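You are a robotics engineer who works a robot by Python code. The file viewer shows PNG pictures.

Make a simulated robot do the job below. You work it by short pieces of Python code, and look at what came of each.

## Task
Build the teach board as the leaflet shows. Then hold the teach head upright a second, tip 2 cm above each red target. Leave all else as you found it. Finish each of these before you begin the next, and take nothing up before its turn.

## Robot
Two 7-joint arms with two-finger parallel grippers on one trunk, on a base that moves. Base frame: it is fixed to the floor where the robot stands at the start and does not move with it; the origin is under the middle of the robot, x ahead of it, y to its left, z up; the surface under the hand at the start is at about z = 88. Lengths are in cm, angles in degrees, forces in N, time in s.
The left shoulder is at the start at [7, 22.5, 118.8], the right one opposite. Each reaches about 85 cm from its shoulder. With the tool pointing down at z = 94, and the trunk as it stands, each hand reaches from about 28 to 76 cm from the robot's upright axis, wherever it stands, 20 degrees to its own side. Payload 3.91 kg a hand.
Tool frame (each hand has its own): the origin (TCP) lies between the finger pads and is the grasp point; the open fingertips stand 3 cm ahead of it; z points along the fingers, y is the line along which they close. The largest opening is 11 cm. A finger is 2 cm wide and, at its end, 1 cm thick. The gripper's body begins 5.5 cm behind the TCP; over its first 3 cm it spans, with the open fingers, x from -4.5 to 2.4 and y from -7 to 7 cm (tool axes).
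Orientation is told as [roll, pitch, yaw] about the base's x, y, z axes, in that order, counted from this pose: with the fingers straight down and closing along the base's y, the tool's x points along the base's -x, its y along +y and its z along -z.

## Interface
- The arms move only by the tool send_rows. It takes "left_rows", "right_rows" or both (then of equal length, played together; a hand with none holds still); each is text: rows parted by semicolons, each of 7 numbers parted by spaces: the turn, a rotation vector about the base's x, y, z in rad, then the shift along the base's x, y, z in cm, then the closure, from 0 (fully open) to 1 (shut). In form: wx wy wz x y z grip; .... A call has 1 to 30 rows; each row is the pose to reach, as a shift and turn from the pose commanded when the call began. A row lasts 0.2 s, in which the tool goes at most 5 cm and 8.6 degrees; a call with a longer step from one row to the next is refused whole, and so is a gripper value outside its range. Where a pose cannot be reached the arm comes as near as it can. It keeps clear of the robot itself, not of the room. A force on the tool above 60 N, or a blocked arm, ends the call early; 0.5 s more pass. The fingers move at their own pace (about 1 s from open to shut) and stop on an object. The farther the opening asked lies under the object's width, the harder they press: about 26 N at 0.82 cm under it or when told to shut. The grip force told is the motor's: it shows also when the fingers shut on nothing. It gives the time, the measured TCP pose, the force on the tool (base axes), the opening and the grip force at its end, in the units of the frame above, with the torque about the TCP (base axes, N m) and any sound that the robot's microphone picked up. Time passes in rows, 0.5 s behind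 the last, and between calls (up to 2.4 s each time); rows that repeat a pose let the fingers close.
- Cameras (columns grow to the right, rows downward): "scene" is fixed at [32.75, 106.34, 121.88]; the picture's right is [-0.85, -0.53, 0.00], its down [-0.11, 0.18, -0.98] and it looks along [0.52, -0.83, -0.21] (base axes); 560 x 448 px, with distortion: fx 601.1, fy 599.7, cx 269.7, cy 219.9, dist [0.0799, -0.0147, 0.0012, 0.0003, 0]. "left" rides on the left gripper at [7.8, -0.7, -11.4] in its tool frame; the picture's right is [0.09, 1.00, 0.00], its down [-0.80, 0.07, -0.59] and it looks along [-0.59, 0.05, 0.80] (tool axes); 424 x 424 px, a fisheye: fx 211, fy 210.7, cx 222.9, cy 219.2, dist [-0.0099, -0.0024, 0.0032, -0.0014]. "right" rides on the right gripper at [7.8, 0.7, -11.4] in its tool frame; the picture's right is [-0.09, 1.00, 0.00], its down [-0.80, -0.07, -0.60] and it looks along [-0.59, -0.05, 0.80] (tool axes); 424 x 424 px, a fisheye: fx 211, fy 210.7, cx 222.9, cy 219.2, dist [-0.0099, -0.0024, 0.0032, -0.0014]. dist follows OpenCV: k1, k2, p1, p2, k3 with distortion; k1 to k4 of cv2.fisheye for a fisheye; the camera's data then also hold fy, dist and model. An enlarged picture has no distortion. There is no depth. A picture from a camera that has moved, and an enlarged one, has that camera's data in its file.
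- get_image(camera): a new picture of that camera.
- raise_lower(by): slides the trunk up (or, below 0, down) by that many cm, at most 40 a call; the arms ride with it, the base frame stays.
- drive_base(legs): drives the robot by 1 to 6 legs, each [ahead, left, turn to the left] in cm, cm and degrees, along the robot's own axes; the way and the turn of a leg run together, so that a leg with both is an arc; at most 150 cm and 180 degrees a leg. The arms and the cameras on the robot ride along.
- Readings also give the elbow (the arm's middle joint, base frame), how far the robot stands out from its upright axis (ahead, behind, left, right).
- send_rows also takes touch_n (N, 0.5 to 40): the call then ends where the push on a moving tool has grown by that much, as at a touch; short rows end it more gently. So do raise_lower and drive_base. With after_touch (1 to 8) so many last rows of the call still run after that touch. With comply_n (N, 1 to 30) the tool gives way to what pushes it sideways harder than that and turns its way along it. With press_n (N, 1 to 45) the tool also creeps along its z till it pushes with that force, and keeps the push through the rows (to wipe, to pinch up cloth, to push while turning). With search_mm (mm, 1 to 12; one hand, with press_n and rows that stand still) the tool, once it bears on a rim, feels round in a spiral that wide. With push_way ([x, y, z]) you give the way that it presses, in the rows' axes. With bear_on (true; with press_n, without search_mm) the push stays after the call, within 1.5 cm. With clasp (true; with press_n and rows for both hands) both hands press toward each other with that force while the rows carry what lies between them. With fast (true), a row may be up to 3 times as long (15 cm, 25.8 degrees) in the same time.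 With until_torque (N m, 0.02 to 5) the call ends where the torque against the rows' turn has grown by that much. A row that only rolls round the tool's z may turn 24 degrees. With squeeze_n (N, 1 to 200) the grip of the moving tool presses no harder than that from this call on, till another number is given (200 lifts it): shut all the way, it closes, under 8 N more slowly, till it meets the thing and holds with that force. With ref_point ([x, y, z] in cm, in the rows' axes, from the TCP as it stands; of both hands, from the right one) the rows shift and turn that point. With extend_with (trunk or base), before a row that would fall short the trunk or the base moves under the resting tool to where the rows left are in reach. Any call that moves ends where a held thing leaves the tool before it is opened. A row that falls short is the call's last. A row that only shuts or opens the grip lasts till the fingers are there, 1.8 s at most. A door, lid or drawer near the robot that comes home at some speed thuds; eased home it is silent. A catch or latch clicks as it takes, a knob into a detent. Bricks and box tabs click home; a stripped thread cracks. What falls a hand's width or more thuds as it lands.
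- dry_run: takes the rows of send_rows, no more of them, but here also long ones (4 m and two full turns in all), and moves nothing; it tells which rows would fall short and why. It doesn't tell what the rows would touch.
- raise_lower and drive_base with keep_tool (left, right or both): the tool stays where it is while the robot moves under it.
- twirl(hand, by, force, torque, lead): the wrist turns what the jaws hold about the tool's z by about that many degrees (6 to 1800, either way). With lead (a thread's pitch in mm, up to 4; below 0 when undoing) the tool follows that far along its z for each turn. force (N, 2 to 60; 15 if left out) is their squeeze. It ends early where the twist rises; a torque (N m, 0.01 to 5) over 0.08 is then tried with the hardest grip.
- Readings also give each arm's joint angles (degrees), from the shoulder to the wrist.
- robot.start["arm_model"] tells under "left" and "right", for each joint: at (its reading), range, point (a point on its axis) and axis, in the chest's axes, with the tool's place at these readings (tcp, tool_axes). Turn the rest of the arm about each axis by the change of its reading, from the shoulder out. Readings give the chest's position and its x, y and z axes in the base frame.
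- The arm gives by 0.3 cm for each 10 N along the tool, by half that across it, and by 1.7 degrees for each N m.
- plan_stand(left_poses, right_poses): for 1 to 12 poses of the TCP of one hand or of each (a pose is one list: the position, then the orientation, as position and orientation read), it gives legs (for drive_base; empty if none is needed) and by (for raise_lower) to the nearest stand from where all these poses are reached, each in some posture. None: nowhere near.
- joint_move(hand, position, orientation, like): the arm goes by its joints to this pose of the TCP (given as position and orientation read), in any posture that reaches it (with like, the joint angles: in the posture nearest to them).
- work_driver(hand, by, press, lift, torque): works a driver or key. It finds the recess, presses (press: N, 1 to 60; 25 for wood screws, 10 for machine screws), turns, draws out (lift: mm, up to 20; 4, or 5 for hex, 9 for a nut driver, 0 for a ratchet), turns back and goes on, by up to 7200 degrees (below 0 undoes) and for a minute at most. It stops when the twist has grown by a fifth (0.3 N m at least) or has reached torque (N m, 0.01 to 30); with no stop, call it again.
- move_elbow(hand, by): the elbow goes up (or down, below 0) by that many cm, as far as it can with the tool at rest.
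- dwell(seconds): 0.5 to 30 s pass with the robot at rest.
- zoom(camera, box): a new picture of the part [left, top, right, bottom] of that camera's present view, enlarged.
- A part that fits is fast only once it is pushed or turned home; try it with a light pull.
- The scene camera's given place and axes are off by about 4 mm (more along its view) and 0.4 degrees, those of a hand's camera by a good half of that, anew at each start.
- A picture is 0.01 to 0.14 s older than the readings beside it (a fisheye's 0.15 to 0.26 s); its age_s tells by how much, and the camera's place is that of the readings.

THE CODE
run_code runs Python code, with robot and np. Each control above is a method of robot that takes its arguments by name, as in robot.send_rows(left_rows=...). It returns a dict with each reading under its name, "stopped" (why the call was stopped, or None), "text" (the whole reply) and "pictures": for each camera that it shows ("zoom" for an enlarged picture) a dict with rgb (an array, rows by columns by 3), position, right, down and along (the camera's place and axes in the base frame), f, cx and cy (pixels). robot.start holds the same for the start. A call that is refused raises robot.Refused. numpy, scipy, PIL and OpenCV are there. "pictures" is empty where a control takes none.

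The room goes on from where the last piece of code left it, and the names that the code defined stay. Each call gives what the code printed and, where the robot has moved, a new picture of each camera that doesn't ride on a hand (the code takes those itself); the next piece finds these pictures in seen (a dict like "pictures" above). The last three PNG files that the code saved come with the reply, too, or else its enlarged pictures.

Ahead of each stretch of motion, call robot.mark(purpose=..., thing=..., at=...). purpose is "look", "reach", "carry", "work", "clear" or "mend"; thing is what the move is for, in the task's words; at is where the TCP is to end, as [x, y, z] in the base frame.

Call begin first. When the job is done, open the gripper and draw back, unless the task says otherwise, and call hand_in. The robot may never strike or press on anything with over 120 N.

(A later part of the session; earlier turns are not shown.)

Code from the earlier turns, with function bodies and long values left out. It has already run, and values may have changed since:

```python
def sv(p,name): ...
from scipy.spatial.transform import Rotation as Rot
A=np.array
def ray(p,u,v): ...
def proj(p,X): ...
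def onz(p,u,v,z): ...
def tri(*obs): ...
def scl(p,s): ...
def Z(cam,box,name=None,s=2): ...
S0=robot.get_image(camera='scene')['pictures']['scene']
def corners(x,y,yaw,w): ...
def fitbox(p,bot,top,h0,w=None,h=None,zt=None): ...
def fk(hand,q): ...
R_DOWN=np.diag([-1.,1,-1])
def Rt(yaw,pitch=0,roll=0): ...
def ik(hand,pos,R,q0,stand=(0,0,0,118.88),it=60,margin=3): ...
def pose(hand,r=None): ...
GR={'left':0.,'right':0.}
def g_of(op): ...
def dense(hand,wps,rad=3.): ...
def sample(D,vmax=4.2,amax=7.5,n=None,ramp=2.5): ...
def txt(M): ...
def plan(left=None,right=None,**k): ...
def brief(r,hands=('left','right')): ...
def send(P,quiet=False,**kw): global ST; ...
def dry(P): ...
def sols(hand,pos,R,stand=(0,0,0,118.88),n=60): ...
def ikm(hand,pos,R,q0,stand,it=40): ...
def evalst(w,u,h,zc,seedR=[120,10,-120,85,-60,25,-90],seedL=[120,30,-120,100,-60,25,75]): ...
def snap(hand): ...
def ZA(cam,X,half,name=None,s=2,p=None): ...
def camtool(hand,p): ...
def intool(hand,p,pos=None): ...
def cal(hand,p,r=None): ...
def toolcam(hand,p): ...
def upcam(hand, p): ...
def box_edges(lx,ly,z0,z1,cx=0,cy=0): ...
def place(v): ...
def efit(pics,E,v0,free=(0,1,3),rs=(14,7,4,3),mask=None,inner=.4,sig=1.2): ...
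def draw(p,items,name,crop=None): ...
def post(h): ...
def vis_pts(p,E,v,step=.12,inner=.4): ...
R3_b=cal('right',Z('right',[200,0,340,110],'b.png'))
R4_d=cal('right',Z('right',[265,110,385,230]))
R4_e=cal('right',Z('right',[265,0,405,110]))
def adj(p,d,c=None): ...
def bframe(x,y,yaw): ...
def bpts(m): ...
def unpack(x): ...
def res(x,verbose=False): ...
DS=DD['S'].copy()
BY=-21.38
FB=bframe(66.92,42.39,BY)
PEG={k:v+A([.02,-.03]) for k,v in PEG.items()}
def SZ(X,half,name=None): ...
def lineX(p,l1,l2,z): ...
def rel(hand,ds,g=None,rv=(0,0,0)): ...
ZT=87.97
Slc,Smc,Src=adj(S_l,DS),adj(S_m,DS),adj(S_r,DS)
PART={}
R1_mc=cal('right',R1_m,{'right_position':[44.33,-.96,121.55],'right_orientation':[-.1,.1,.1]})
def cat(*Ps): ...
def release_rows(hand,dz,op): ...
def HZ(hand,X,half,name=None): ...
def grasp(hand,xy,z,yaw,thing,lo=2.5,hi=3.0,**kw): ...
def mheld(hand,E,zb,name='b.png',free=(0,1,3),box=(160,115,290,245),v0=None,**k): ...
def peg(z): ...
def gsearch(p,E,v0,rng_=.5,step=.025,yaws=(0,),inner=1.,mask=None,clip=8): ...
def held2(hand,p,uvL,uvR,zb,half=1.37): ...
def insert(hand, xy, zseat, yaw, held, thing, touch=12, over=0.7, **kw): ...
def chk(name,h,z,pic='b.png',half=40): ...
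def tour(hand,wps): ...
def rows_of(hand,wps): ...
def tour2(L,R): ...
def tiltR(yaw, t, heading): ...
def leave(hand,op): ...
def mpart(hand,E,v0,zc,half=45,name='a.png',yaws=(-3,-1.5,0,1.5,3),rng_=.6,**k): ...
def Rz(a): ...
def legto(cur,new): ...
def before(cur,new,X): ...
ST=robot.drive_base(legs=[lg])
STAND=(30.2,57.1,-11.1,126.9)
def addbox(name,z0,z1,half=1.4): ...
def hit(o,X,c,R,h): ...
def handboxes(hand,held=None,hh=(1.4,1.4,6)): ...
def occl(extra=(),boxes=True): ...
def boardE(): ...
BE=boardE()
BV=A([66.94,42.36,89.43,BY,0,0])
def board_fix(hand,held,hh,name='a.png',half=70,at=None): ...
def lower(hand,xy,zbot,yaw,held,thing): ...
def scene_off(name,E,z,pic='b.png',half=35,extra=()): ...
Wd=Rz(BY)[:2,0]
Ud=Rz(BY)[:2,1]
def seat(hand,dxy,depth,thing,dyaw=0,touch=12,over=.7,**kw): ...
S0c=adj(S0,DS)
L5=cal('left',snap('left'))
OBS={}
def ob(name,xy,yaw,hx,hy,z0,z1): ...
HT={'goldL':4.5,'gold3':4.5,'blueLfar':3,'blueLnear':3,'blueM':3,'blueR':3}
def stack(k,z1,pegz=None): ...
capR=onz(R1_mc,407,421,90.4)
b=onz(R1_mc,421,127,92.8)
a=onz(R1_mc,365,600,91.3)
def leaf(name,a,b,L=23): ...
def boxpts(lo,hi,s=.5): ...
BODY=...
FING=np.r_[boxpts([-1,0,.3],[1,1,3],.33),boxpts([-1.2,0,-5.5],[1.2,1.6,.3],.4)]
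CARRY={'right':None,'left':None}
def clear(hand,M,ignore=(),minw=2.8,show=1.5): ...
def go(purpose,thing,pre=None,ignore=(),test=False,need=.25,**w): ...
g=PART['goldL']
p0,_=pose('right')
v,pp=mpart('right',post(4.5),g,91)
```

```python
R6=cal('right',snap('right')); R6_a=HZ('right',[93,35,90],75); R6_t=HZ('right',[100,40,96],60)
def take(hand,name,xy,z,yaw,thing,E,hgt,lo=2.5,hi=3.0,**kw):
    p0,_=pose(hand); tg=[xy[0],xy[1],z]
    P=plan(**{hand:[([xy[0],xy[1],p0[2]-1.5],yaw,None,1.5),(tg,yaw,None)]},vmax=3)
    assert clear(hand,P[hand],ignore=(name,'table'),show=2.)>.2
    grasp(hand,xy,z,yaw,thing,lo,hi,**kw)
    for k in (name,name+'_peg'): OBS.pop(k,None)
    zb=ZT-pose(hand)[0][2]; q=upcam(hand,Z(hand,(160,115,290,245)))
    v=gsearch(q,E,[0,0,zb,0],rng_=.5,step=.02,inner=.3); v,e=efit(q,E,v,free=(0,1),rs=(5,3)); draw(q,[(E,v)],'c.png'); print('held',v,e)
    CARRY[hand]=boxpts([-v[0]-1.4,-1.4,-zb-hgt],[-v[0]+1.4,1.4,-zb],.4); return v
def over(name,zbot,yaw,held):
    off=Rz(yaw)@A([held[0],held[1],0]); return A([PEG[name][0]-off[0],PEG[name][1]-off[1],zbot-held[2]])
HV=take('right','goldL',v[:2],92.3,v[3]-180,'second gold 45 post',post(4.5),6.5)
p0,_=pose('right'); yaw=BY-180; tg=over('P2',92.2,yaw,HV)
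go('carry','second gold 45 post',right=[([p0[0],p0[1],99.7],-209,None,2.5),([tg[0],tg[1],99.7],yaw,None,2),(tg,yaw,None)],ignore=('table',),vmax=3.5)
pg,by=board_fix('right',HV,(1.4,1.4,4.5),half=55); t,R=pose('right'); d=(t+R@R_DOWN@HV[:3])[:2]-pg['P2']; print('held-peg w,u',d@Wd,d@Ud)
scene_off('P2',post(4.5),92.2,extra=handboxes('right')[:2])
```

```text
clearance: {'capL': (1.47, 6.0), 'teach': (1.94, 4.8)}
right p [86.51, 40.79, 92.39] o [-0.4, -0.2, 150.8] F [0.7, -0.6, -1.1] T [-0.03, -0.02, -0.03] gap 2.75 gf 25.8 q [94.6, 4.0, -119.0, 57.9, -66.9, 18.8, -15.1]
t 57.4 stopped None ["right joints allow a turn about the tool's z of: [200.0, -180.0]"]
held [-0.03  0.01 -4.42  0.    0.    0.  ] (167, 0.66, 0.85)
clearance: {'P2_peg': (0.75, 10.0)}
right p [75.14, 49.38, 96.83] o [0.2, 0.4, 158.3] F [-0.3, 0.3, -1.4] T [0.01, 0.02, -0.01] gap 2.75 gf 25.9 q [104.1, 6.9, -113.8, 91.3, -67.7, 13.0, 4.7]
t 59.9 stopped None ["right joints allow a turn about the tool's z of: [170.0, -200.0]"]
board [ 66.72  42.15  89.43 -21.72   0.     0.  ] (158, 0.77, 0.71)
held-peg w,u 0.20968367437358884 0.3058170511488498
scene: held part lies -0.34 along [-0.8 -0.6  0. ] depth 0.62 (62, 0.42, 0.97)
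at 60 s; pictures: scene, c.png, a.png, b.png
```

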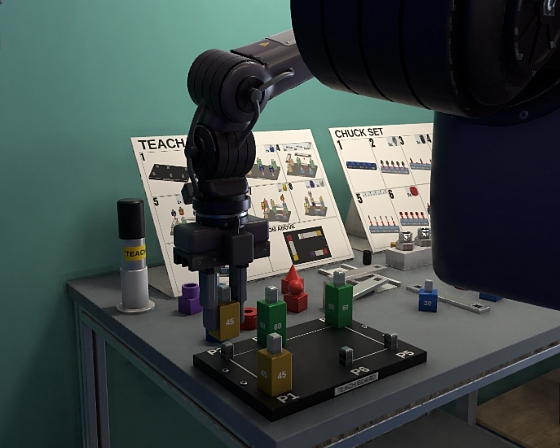

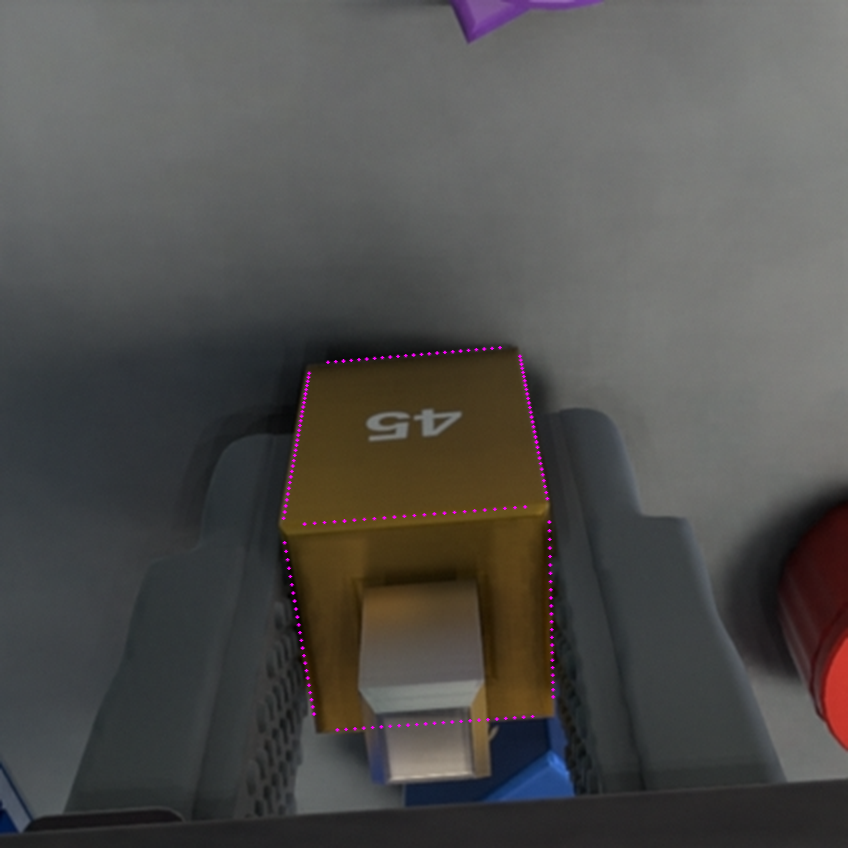

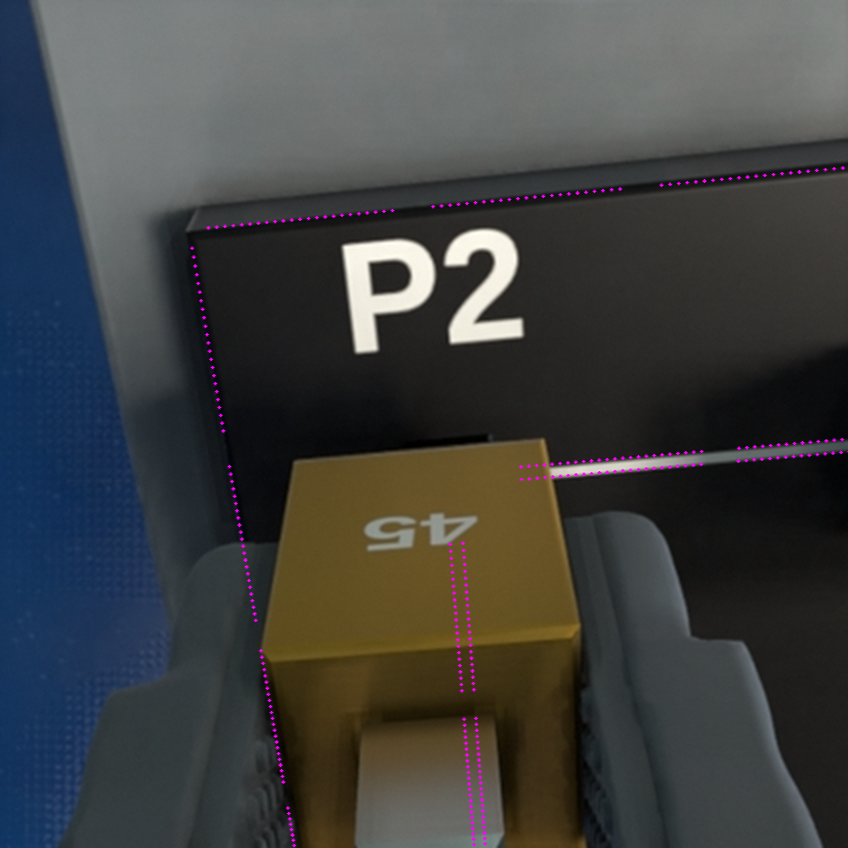

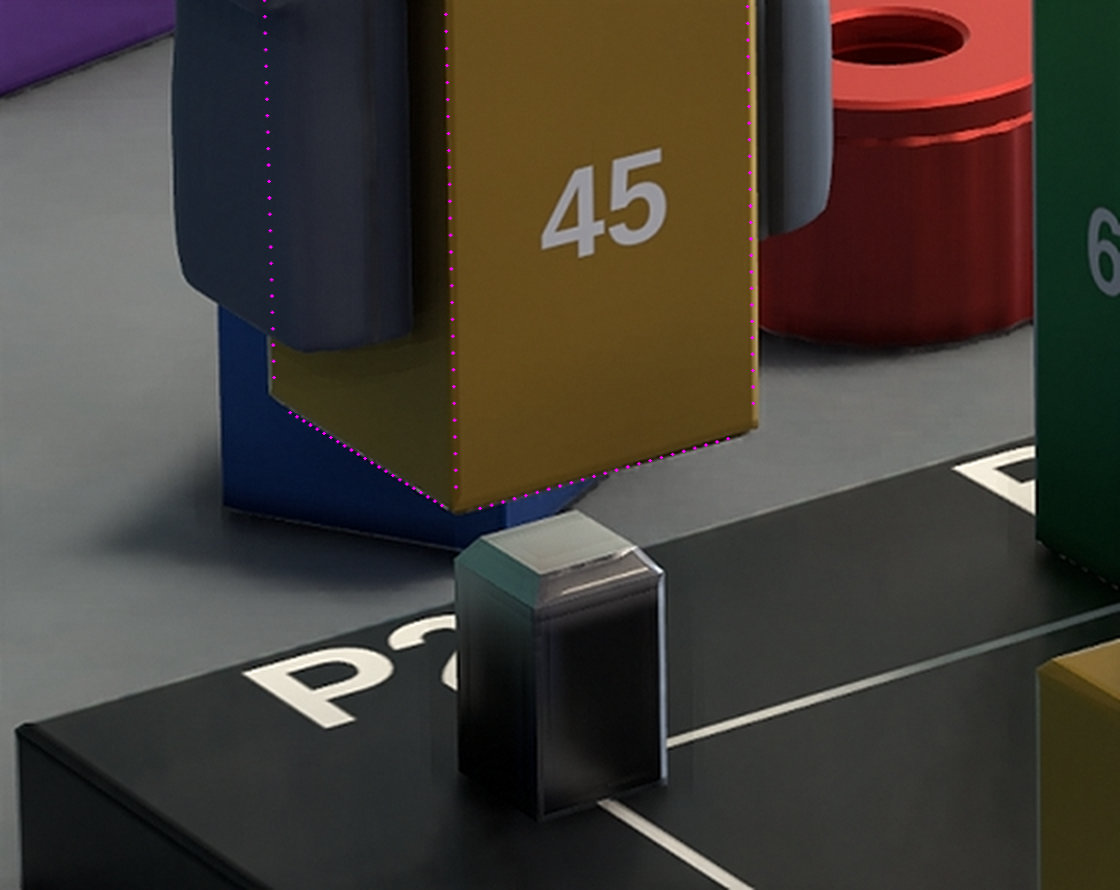

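```python
seat('right',-.19*Wd-.29*Ud,3.0,'second gold 45 post onto peg P2')
chk('P2',4.5,89.4);
```

```text
right p [74.9, 49.38, 93.83] o [0.2, 0.4, 158.3] F [0.0, 0.5, -0.6] T [0.02, 0.04, -0.02] gap 2.75 gf 25.9 q [100.8, 6.4, -115.6, 90.2, -65.7, 10.1, 4.2]
t 62.3 stopped stopped in row 9 (right hand): the force on the tool changed by as much as was asked; the commanded pose now lies on the row's line, as far along as the tool got ["right joints allow a turn about the tool's z of: [170.0, -200.0]", "stopped in row 9 (right hand): the force on the tool changed by as much as was asked; the commanded pose now lies on the row's line, as far along as the tool got"]
sank 3.00 of 3.00
scene: dz -0.02 dx -0.01 (185, 0.54, 0.88)
at 62 s; pictures: scene, b.png
```

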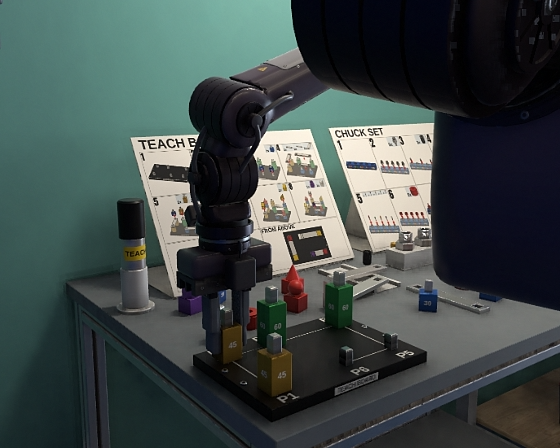

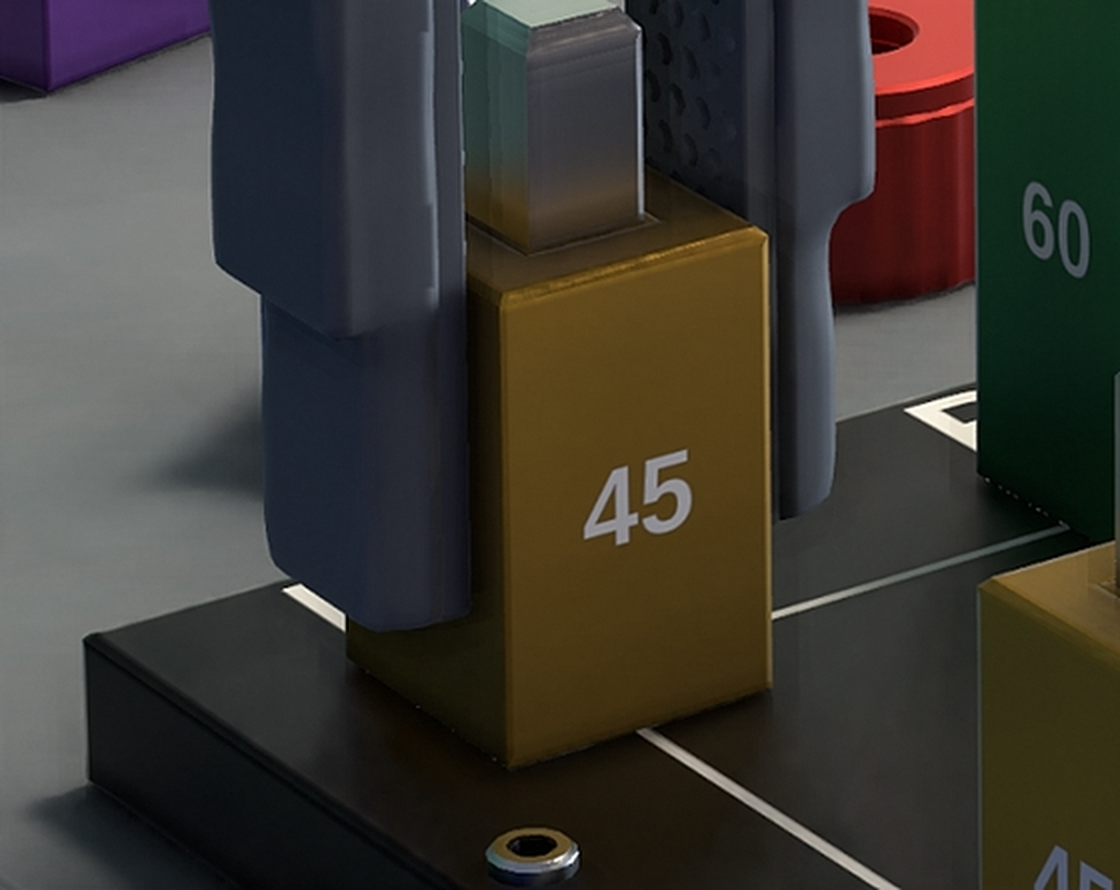

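```python
stack('P2',93.95,95.95); addbox('P2',89.4,93.9); addbox('P2',93.9,95.95,.6); CARRY['right']=None
def link(L,th=.8,hole=1.5):
    E=box_edges(L+2.8,2.8,0,th)
    for s in (1,-1):
        c=[(s*L/2+hole/2*a,hole/2*b,th) for a,b in [(1,1),(-1,1),(-1,-1),(1,-1)]]
        for i in range(4): E.append((c[i],c[(i+1)%4],(0,0,1),(0,0,1),'hole',0.))
    return E
v=gsearch(R1_mc,link(12),[58.7,8.6,ZT,-21.8],rng_=.8,step=.04,yaws=(-2,-1,0,1,2)); v,e=efit([R1_mc,R3_b],link(12),v,rs=(8,5,3)); print(v,e); PART['link12']=v
ob('link12',v,v[3],7.4,1.4,ZT,ZT+.8)
draw(R3_b,[(link(12),v)],'c.png')
g=PART['blueM']; p0,_=pose('right')
go('reach','blue 30 post',pre=leave('right',4.6),right=[([p0[0],p0[1],102.3],-201,None,3),([64,24,102.3],-172,None,5),([g[0],g[1],99],g[3]-180,None)])
v,pp=mpart('right',post(3),g,90)
R7=cal('right',snap('right')); sv(scl(R7,2),'b.png')
```

```text
[ 59.1    8.73  87.97 -20.94   0.     0.  ] (488, 0.47, 0.85)
clearance: {'P2': (0.82, 0.0), 'board': (1.38, 0.0), 'P3_peg': (1.49, 4.8)}
right p [60.49, 14.57, 99.15] o [-0.2, -0.1, -162.5] F [0.0, 0.3, -0.3] T [0.03, 0.0, 0.02] gap 4.57 gf 0.0 q [128.5, 76.5, -134.9, 119.1, -79.7, 3.9, -79.0]
t 66.8 stopped None ["right joints allow a turn about the tool's z of: [250.0, -90.0]"]
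fit [60.62 14.69 87.97 17.76  0.    0.  ] (164, 0.53, 0.99)
at 67 s; pictures: scene, c.png, a.png, b.png
```

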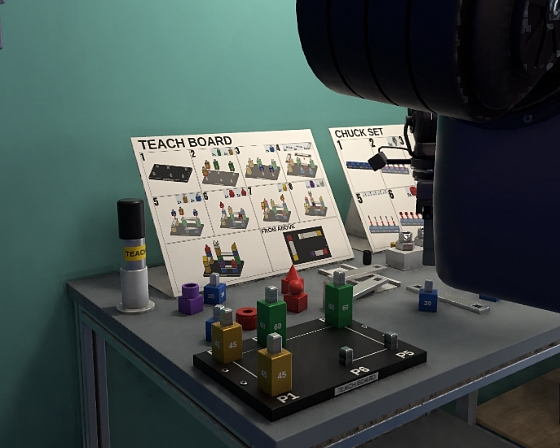

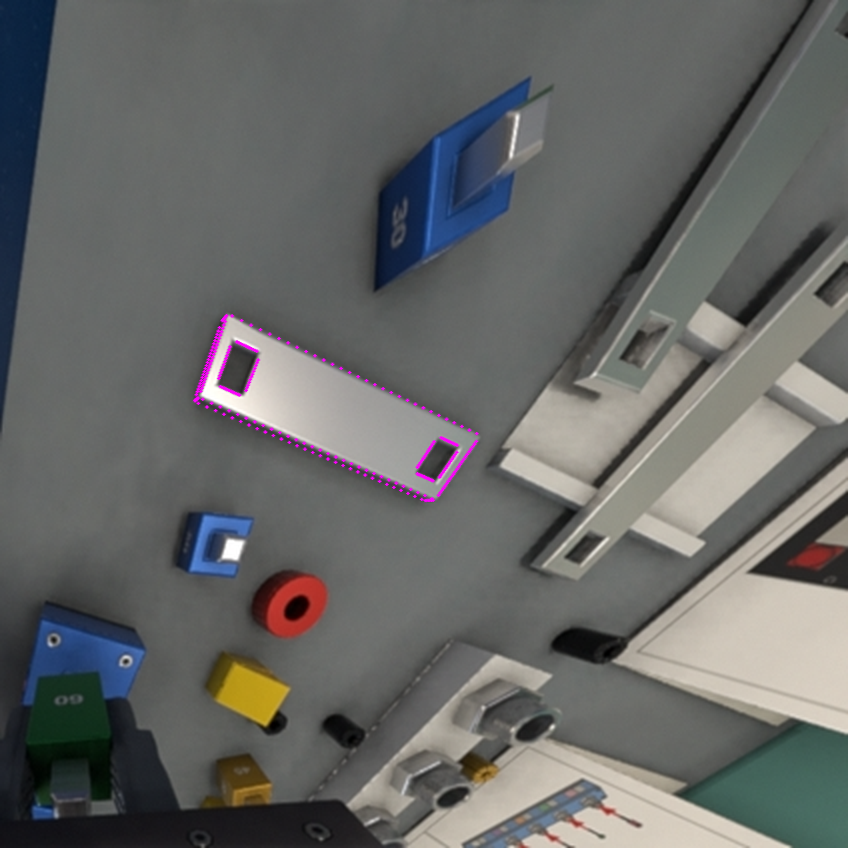

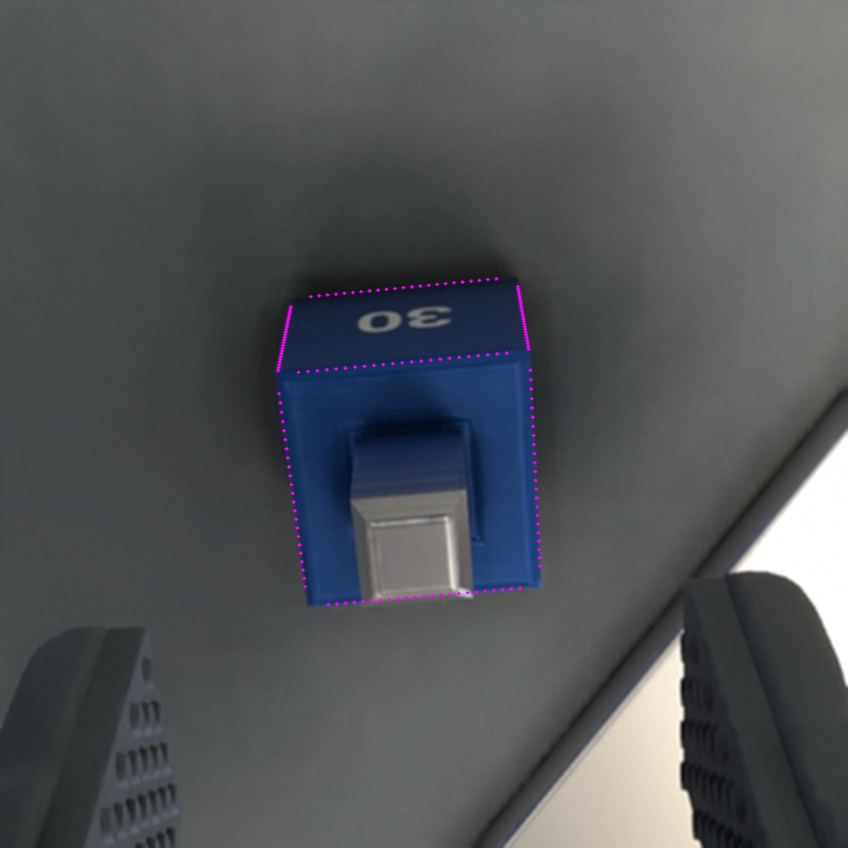

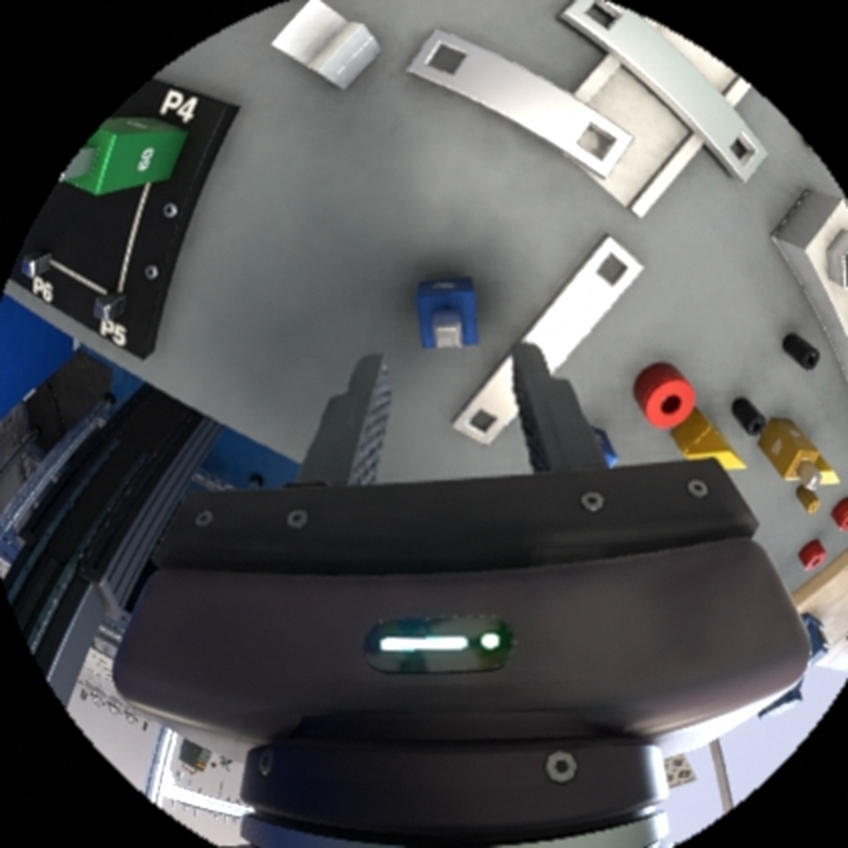

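```python
R7_a=cal('right',Z('right',[195,0,335,110])); R7_b=cal('right',Z('right',[270,0,400,120])); R7_c=cal('right',Z('right',[215,105,335,230])); R7_d=cal('right',Z('right',[310,160,424,270])); R7_v=cal('right',Z('right',[125,0,205,60]))
HV=take('right','blueM',v[:2],91.8,v[3]-180,'blue 30 post',post(3),5)
p0,_=pose('right'); yaw=BY-90; tg=over('P6',92.15,yaw,HV)
go('carry','blue 30 post',right=[([p0[0],p0[1],97.8],-158,None,3),([59.5,36,97.8],-120,None,3),([tg[0],tg[1],97.8],yaw,None,1.5),(tg,yaw,None)],ignore=('table',),vmax=3.8)
def check(name,E,h,z,HV,half=55):
    pg,by=board_fix('right',HV,(1.4,1.4,h),half=half); t,R=pose('right'); d=(t+R@R_DOWN@HV[:3])[:2]-pg[name]; print('held-peg w,u %.2f %.2f'%(d@Wd,d@Ud))
    s,hh=scene_off(name,E,z,extra=handboxes('right')[:2]); print('h in w,u',hh@Wd,hh@Ud,'hand predicts %.2f'%(d@hh))
check('P6',post(3),3,92.15,HV)
```

```text
clearance: {'link12': (1.51, 5.0)}
right p [60.71, 14.45, 91.74] o [-0.1, -0.2, -162.1] F [-0.2, 0.2, 3.1] T [-0.06, 0.02, -0.05] gap 2.71 gf 26.3 q [105.7, 75.2, -126.0, 113.8, -69.3, -4.5, -82.5]
t 69.0 stopped None ["right joints allow a turn about the tool's z of: [250.0, -90.0]"]
held [ 0.06  0.01 -3.77  0.    0.    0.  ] (156, 0.61, 0.83)
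clearance: {'P6_peg': (0.7, 12.0)}
right p [61.58, 43.22, 96.02] o [0.2, 0.0, -111.4] F [-1.2, 0.4, -0.7] T [-0.01, -0.03, -0.01] gap 2.71 gf 26.2 q [103.5, 26.4, -113.0, 125.5, -69.5, 0.0, -73.0]
t 72.6 stopped None ["right joints allow a turn about the tool's z of: [250.0, -100.0]"]
board [-1168.93   540.63    89.43   -20.55     0.       0.  ] (26, 0.32, 1.0)
held-peg w,u 1332.16 -13.09
scene: held part lies -0.08 along [-0.91 -0.42  0.  ] depth -0.27 (104, 0.53, 0.96)
h in w,u -0.6920193156039149 -0.7218789835083779 hand predicts -912.43
at 73 s; pictures: scene, c.png, a.png, b.png
```

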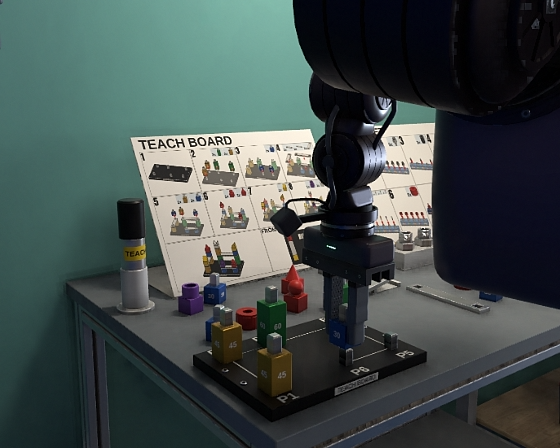

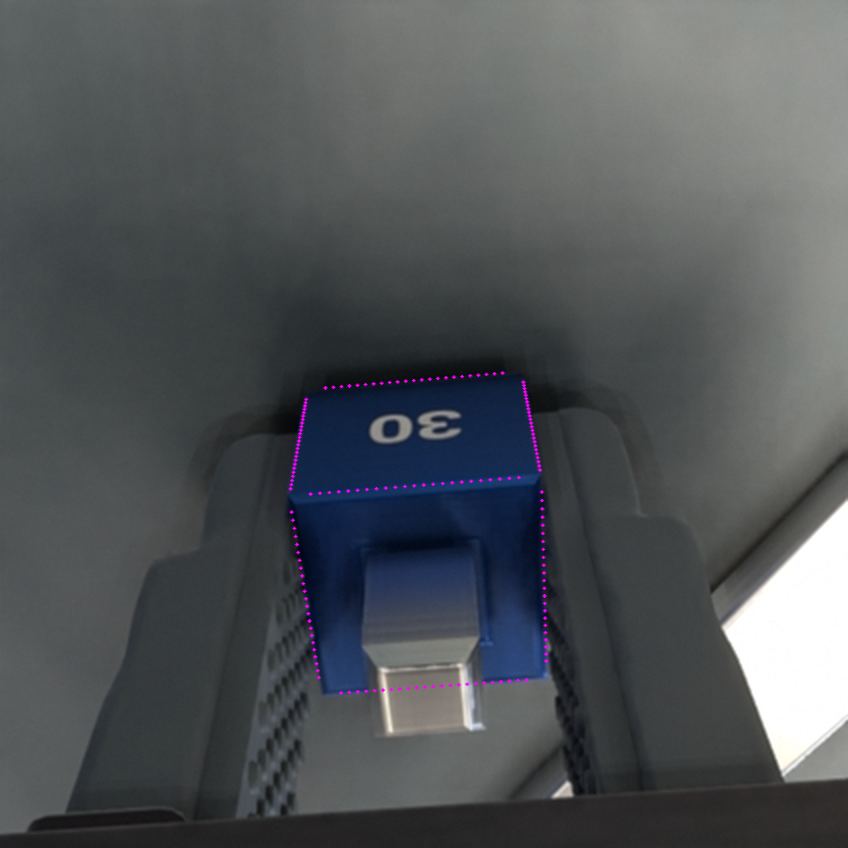

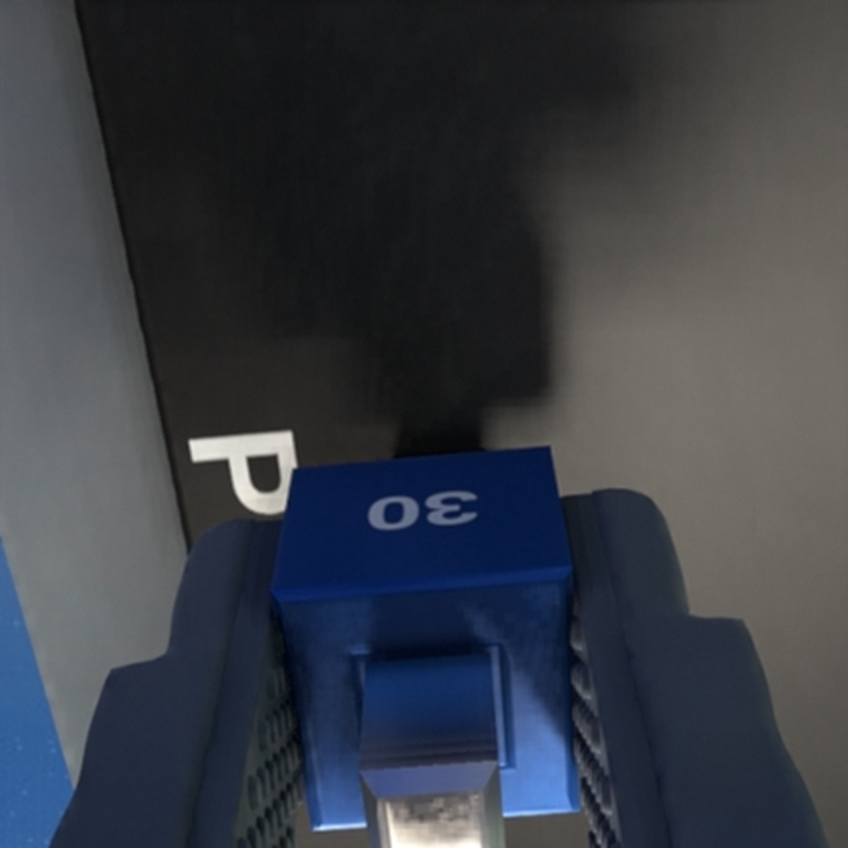

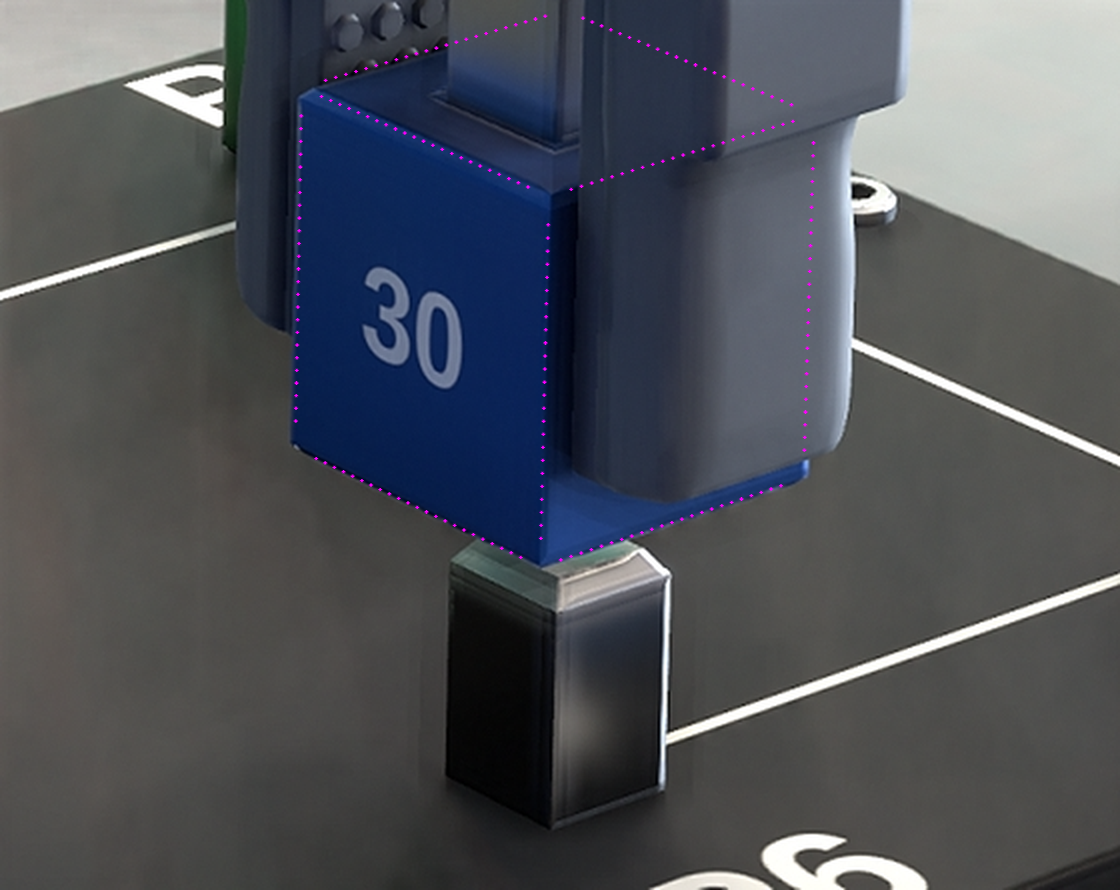

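```python
PB=dict(P1=(-5,9.5),P2=(5,9.5),P3=(5,2.5),P4=(5,-9.5),P5=(-5,-9.5),P6=(-5,-1.5))
BE0=list(BE)
def addpost(name,z0,z1):
    global BE
    BE=BE+box_edges(2.8,2.8,z0-89.43,z1-89.43,*PB[name])
for k,h in (('P1',4.5),('P2',4.5),('P3',6),('P4',6)): addpost(k,89.43,89.43+h)
p=HZ('right',[61.58,43.22,89.4],55); t,R=pose('right')
a,b=onz(p,393,457,89.43),onz(p,482,450,89.43); c=(a+b)/2; print('peg foot',np.linalg.norm(a-b),'held-peg w',((t+R@R_DOWN@HV[:3])[:2]-c[:2])@Wd)
print(held2('right',p,(293,468),(550,446),HV[2]))
def board_fix(hand,held,hh,name='a.png',box=(82,0,362,280),free=(0,1,3)):
    p=cal(hand,Z(hand,box,s=2.5)); m=occl(handboxes(hand,held,hh))
    v=gsearch(p,BE,BV,rng_=.5,step=.03,mask=m,inner=.7); v,e=efit(p,BE,v,free=free,rs=(4,3,2),mask=m,inner=.7)
    draw(p,[(BE,v)],name); print('board',v,e); R,t=place(v)
    return {k:(t+R@A([b,a,2.]))[:2] for k,(b,a) in PB.items()},v
for fr in ((0,1,3),(0,1,2,3),(0,1,2,3,4,5)):
    pg,bv=board_fix('right',HV,(1.4,1.4,3),free=fr); d=(t+R@R_DOWN@HV[:3])[:2]-pg['P6']; print('held-peg w,u %.2f %.2f'%(d@Wd,d@Ud))
```

```text
peg foot 1.1560344268989422 held-peg w -0.14467089034740555
(array([ 0.07,  0.02, -3.77,  0.1 ]), np.float64(2.8088657179200616))
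board [ 66.84  42.47  89.43 -21.09   0.     0.  ] (1233, 0.39, 0.99)
held-peg w,u -0.16 0.24
board [ 66.82  42.46  89.49 -21.06   0.     0.  ] (1242, 0.35, 1.0)
held-peg w,u -0.14 0.26
board [ 66.83  42.46  89.48 -20.98   0.11   0.24] (1244, 0.36, 1.0)
held-peg w,u -0.17 0.27
at 73 s; pictures: a.png
```

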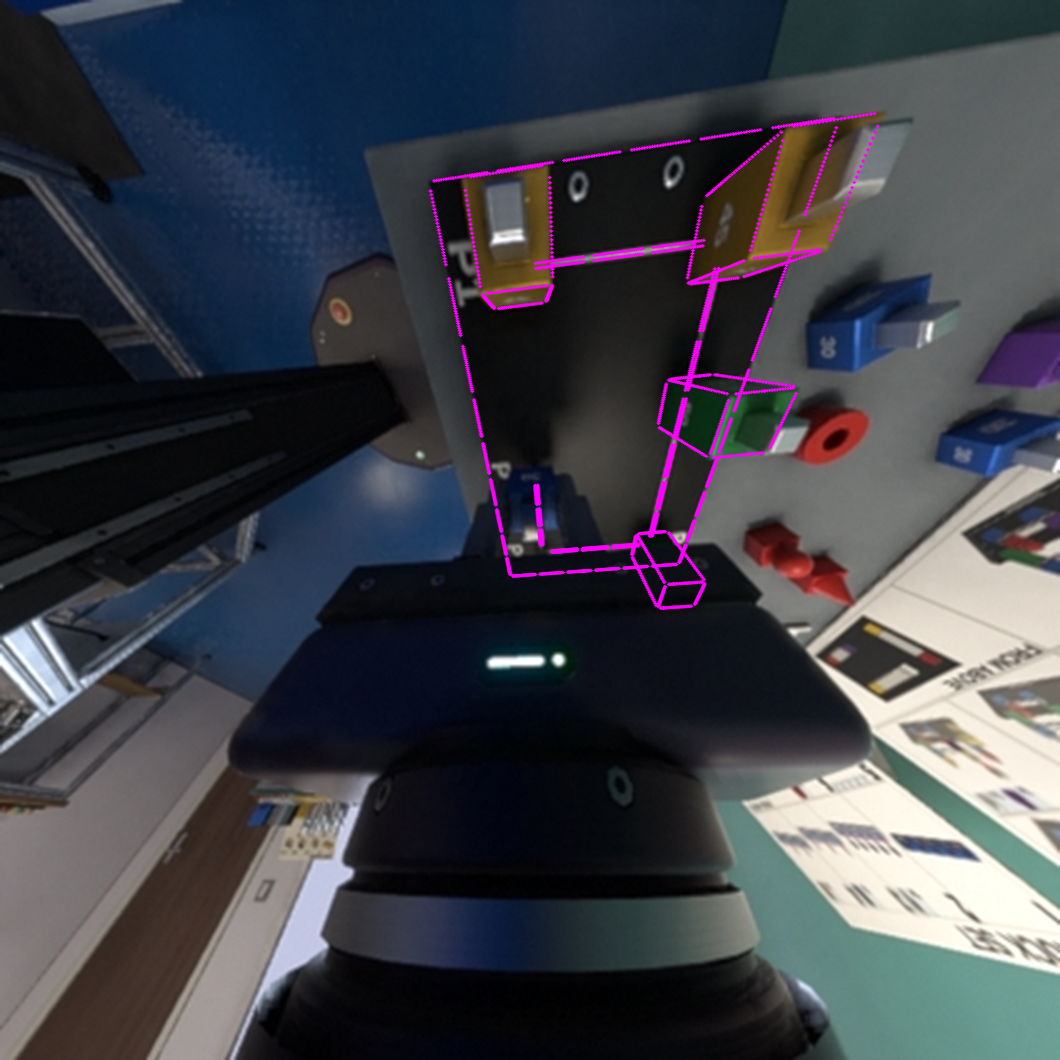

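```python
seat('right',.15*Wd-.25*Ud,2.65,'blue 30 post onto peg P6',dyaw=.2)
chk('P6',3,89.4);
```

```text
right p [61.59, 42.87, 93.27] o [0.0, -0.1, -110.9] F [-2.2, 2.1, 1.0] T [0.09, 0.13, -0.03] gap 2.71 gf 26.2 q [100.1, 26.1, -115.8, 123.0, -67.3, -3.8, -76.2]
t 74.8 stopped stopped in row 8 (right hand): the force on the tool changed by as much as was asked; the commanded pose now lies on the row's line, as far along as the tool got ["right joints allow a turn about the tool's z of: [250.0, -100.0]", "stopped in row 8 (right hand): the force on the tool changed by as much as was asked; the commanded pose now lies on the row's line, as far along as the tool got"]
sank 2.75 of 2.65
scene: dz -0.03 dx -0.02 (159, 0.46, 0.95)
at 75 s; pictures: scene, b.png
```

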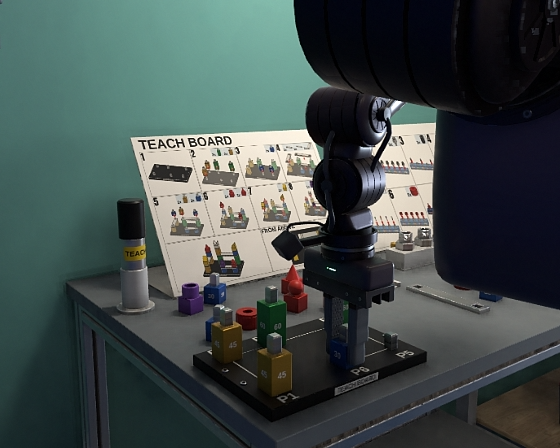

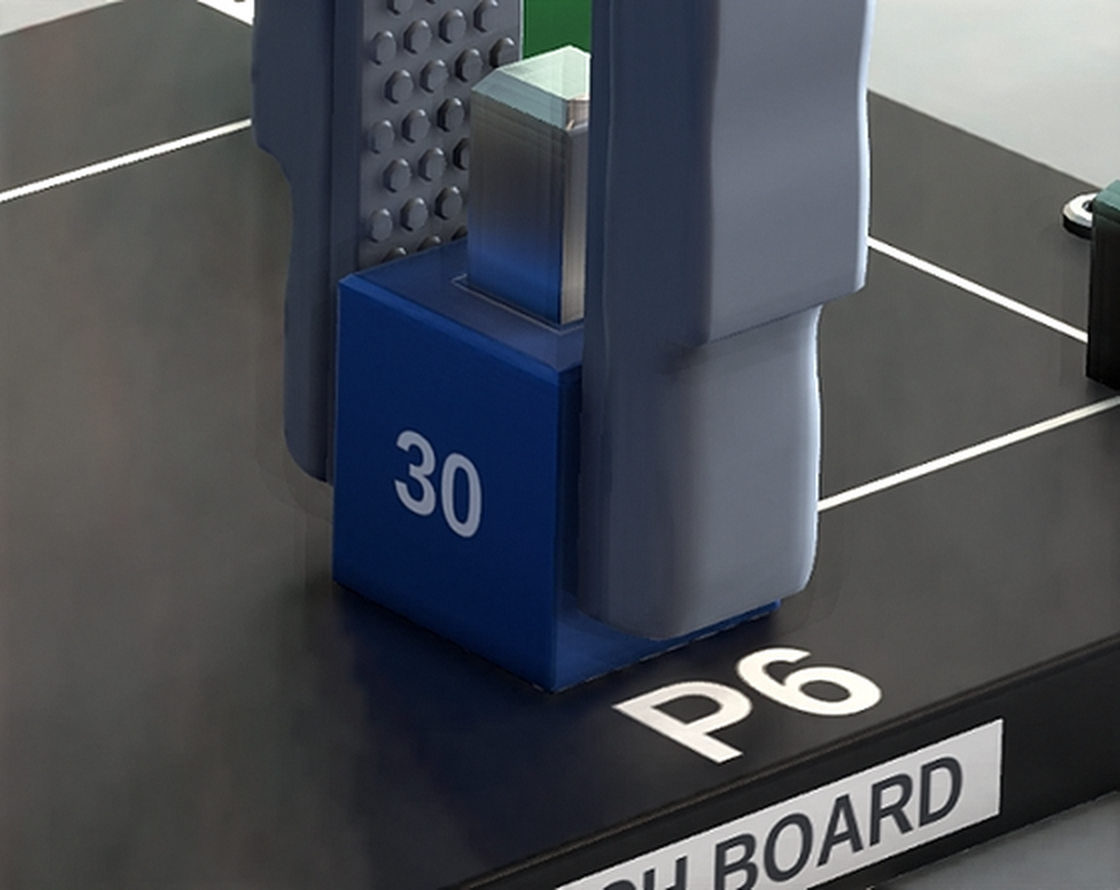

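```python
def placed(name,z0,z1,pegz):
    stack(name,z1,pegz); addbox(name,z0,z1); addpost(name,z0,z1); CARRY['right']=None
    if pegz: addbox(name,z1,pegz,.6)
placed('P6',89.43,92.43,94.45)
def check(name,E,h,z,HV,scene=True):
    pg,bv=board_fix('right',HV,(1.4,1.4,h),free=(0,1,2,3)); t,R=pose('right'); d=(t+R@R_DOWN@HV[:3])[:2]-pg[name]
    ty=np.degrees(np.arctan2(*(R@R_DOWN)[1::-1,0]))+HV[3]
    print('held-peg w,u %.2f %.2f'%(d@Wd,d@Ud),'yaw err %.2f'%((ty-bv[3]+45)%90-45),'bottom z %.2f'%(t[2]+HV[2]-bv[2]+89.43))
    if scene: s,hh=scene_off(name,E,z,extra=handboxes('right')[:2]); print('h in w,u',hh@Wd,hh@Ud,'hand predicts %.2f'%(d@hh))
    return d
g=PART['blueR']; g[0]=53.0; p0,_=pose('right')
go('reach','second blue 30 post',pre=leave('right',4.6),right=[([p0[0],p0[1],99.3],-113,None,3),([g[0],g[1],99],g[3]-180,None)])
v,pp=mpart('right',post(3),g,90)
R8=cal('right',snap('right')); sv(scl(R8,2),'b.png')
```

```text
clearance: {'P6': (0.72, 0.0), 'board': (0.84, 1.0)}
Traceback (most recent call last):
  File "code57", line 13, in <module>
    go('reach','second blue 30 post',pre=leave('right',4.6),right=[([p0[0],p0[1],99.3],-113,None,3),([g[0],g[1],99],g[3]-180,None)])
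    ~~^^^^^^^^^^^^^^^^^^^^^^^^^^^^^^^^^^^^^^^^^^^^^^^^^^^^^^^^^^^^^^^^^^^^^^^^^^^^^^^^^^^^^^^^^^^^^^^^^^^^^^^^^^^^^^^^^^^^^^^^^^^^^^
  File "code50", line 53, in go
    assert 'every row is in reach' in d,d
           ^^^^^^^^^^^^^^^^^^^^^^^^^^^^
AssertionError: right hand would fall short: row 11, 12, 13, 14, 15 (row 11: joint 3, 5 at its end (1 is at the shoulder); short by 2.0 cm and 4.0 degrees; another posture of the arm reaches the last pose; with extend_with the robot looks for a place from which the rows are in reach)
at 75 s; pictures: scene
```

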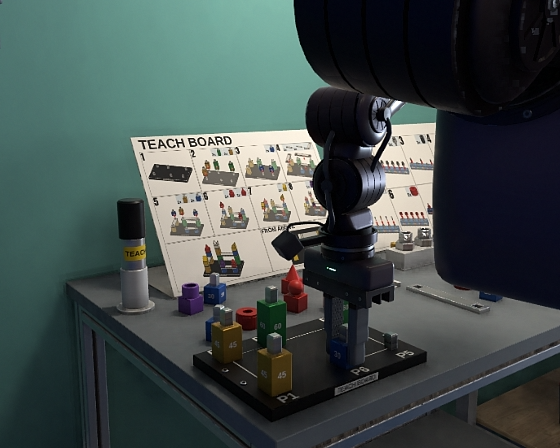

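```python
GR['right']=1.
def simpath(wps,zc,q0=None,stand=None,n=8,verbose=False):
    st=tuple(stand or STAND[:3])+(zc,); q=A(q0 if q0 is not None else ST['right_joint angles']); out=[]
    q,m,j=ikm('right',wps[0][0],Rt(wps[0][1]),q,st)
    for (a,ya),(b,yb) in zip(wps[:-1],wps[1:]):
        mm=(99,0)
        for t in np.linspace(0,1,n+1)[1:]:
            q,m,j=ikm('right',A(a)+(A(b)-A(a))*t,Rt(ya+(yb-ya)*t),q,st,it=15); mm=min(mm,(m,j))
            if verbose: print(np.round(q),round(m))
        out.append('%d(%d)'%mm)
    return out,np.round(q)
for zc in (126.9,131,135,139):
    print(zc)
    for nm,xy,y in (('blR',[53,3.9],-190),('g3',[57.7,-13.3],-172.5),('g3b',[57.7,-13.3],-262.5),('w1',[56,-4.5],-200),('w2',[56.8,-18],-206),('l12',[59.1,8.7],-201)):
        print('  ',nm,*simpath([([61.6,42.9,99.3],-111),([*xy,99],y),([*xy,91.8],y),([*xy,105],y),([68,32,108],-201)],zc))
```

```text
126.9
   blR ['-7(5)', '-4(5)', '10(5)', '6(2)'] [-50. 140.  56. 118. -71.  24.  -7.]
   g3 ['0(5)', '6(5)', '-2(5)', '-5(5)'] [ 134.   38. -129.  118.  -66.   26.   -6.]
   g3b ['0(5)', '6(5)', '-2(5)', '-5(5)'] [ 134.   38. -129.  118.  -66.   26.   -6.]
   w1 ['-4(5)', '-1(5)', '-14(5)', '-14(5)'] [ 134.   38. -129.  118.  -66.   26.   -6.]
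   w2 ['0(5)', '7(5)', '0(5)', '-5(5)'] [ 134.   38. -129.  118.  -66.   26.   -6.]
   l12 ['1(5)', '2(5)', '-6(5)', '-2(5)'] [ 134.   38. -129.  118.  -66.   26.   -6.]
131
   blR ['2(5)', '5(5)', '10(5)', '6(2)'] [-55. 141.  54. 118. -67.  18.  -6.]
   g3 ['6(5)', '11(5)', '2(5)', '0(5)'] [ 127.   38. -128.  118.  -66.   19.   -6.]
   g3b ['6(5)', '11(5)', '2(5)', '0(5)'] [ 127.   38. -128.  118.  -66.   19.   -6.]
   w1 ['4(5)', '6(5)', '-6(5)', '-7(5)'] [ 127.   38. -128.  118.  -66.   19.   -6.]
   w2 ['6(5)', '13(5)', '4(5)', '0(5)'] [ 127.   38. -128.  118.  -66.   19.   -6.]
   l12 ['7(5)', '9(5)', '-2(5)', '1(5)'] [ 127.   38. -128.  118.  -66.   19.   -6.]
135
   blR ['11(5)', '13(5)', '7(5)', '-8(5)'] [ 119.   39. -127.  116.  -65.   12.   -7.]
   g3 ['13(5)', '17(5)', '7(5)', '4(5)'] [ 119.   39. -127.  116.  -65.   12.   -7.]
   g3b ['13(5)', '17(5)', '7(5)', '4(5)'] [ 119.   39. -127.  116.  -65.   12.   -7.]
   w1 ['12(5)', '14(5)', '0(5)', '0(5)'] [ 119.   39. -127.  116.  -65.   12.   -7.]
   w2 ['13(5)', '18(5)', '9(5)', '4(5)'] [ 119.   39. -127.  116.  -65.   12.   -7.]
   l12 ['14(5)', '15(5)', '3(5)', '6(5)'] [ 119.   39. -127.  116.  -65.   12.   -7.]
139
   blR ['19(5)', '22(5)', '11(5)', '2(5)'] [ 111.   39. -126.  114.  -64.    6.   -9.]
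   g3 ['20(5)', '23(5)', '13(5)', '10(5)'] [ 111.   39. -126.  114.  -64.    6.   -9.]
   g3b ['20(5)', '23(5)', '13(5)', '10(5)'] [ 111.   39. -126.  114.  -64.    6.   -9.]
   w1 ['19(5)', '21(5)', '8(5)', '8(5)'] [ 111.   39. -126.  114.  -64.    6.   -9.]
   w2 ['20(5)', '19(3)', '14(5)', '10(5)'] [ 111.   39. -126.  114.  -64.    6.   -9.]
   l12 ['20(5)', '21(5)', '10(5)', '11(5)'] [ 111.   39. -126.  114.  -64.    6.   -9.]
at 75 s; pictures: none, as the robot has not moved
```

```python
L5z=cal('left',Z('left',[0,150,160,310],'a.png')); Sl=adj(Z('scene',[120,120,370,320],'b.png'),DS); sv(R6_a,'c.png')
```

```text
at 75 s; pictures: a.png, b.png, c.png
```

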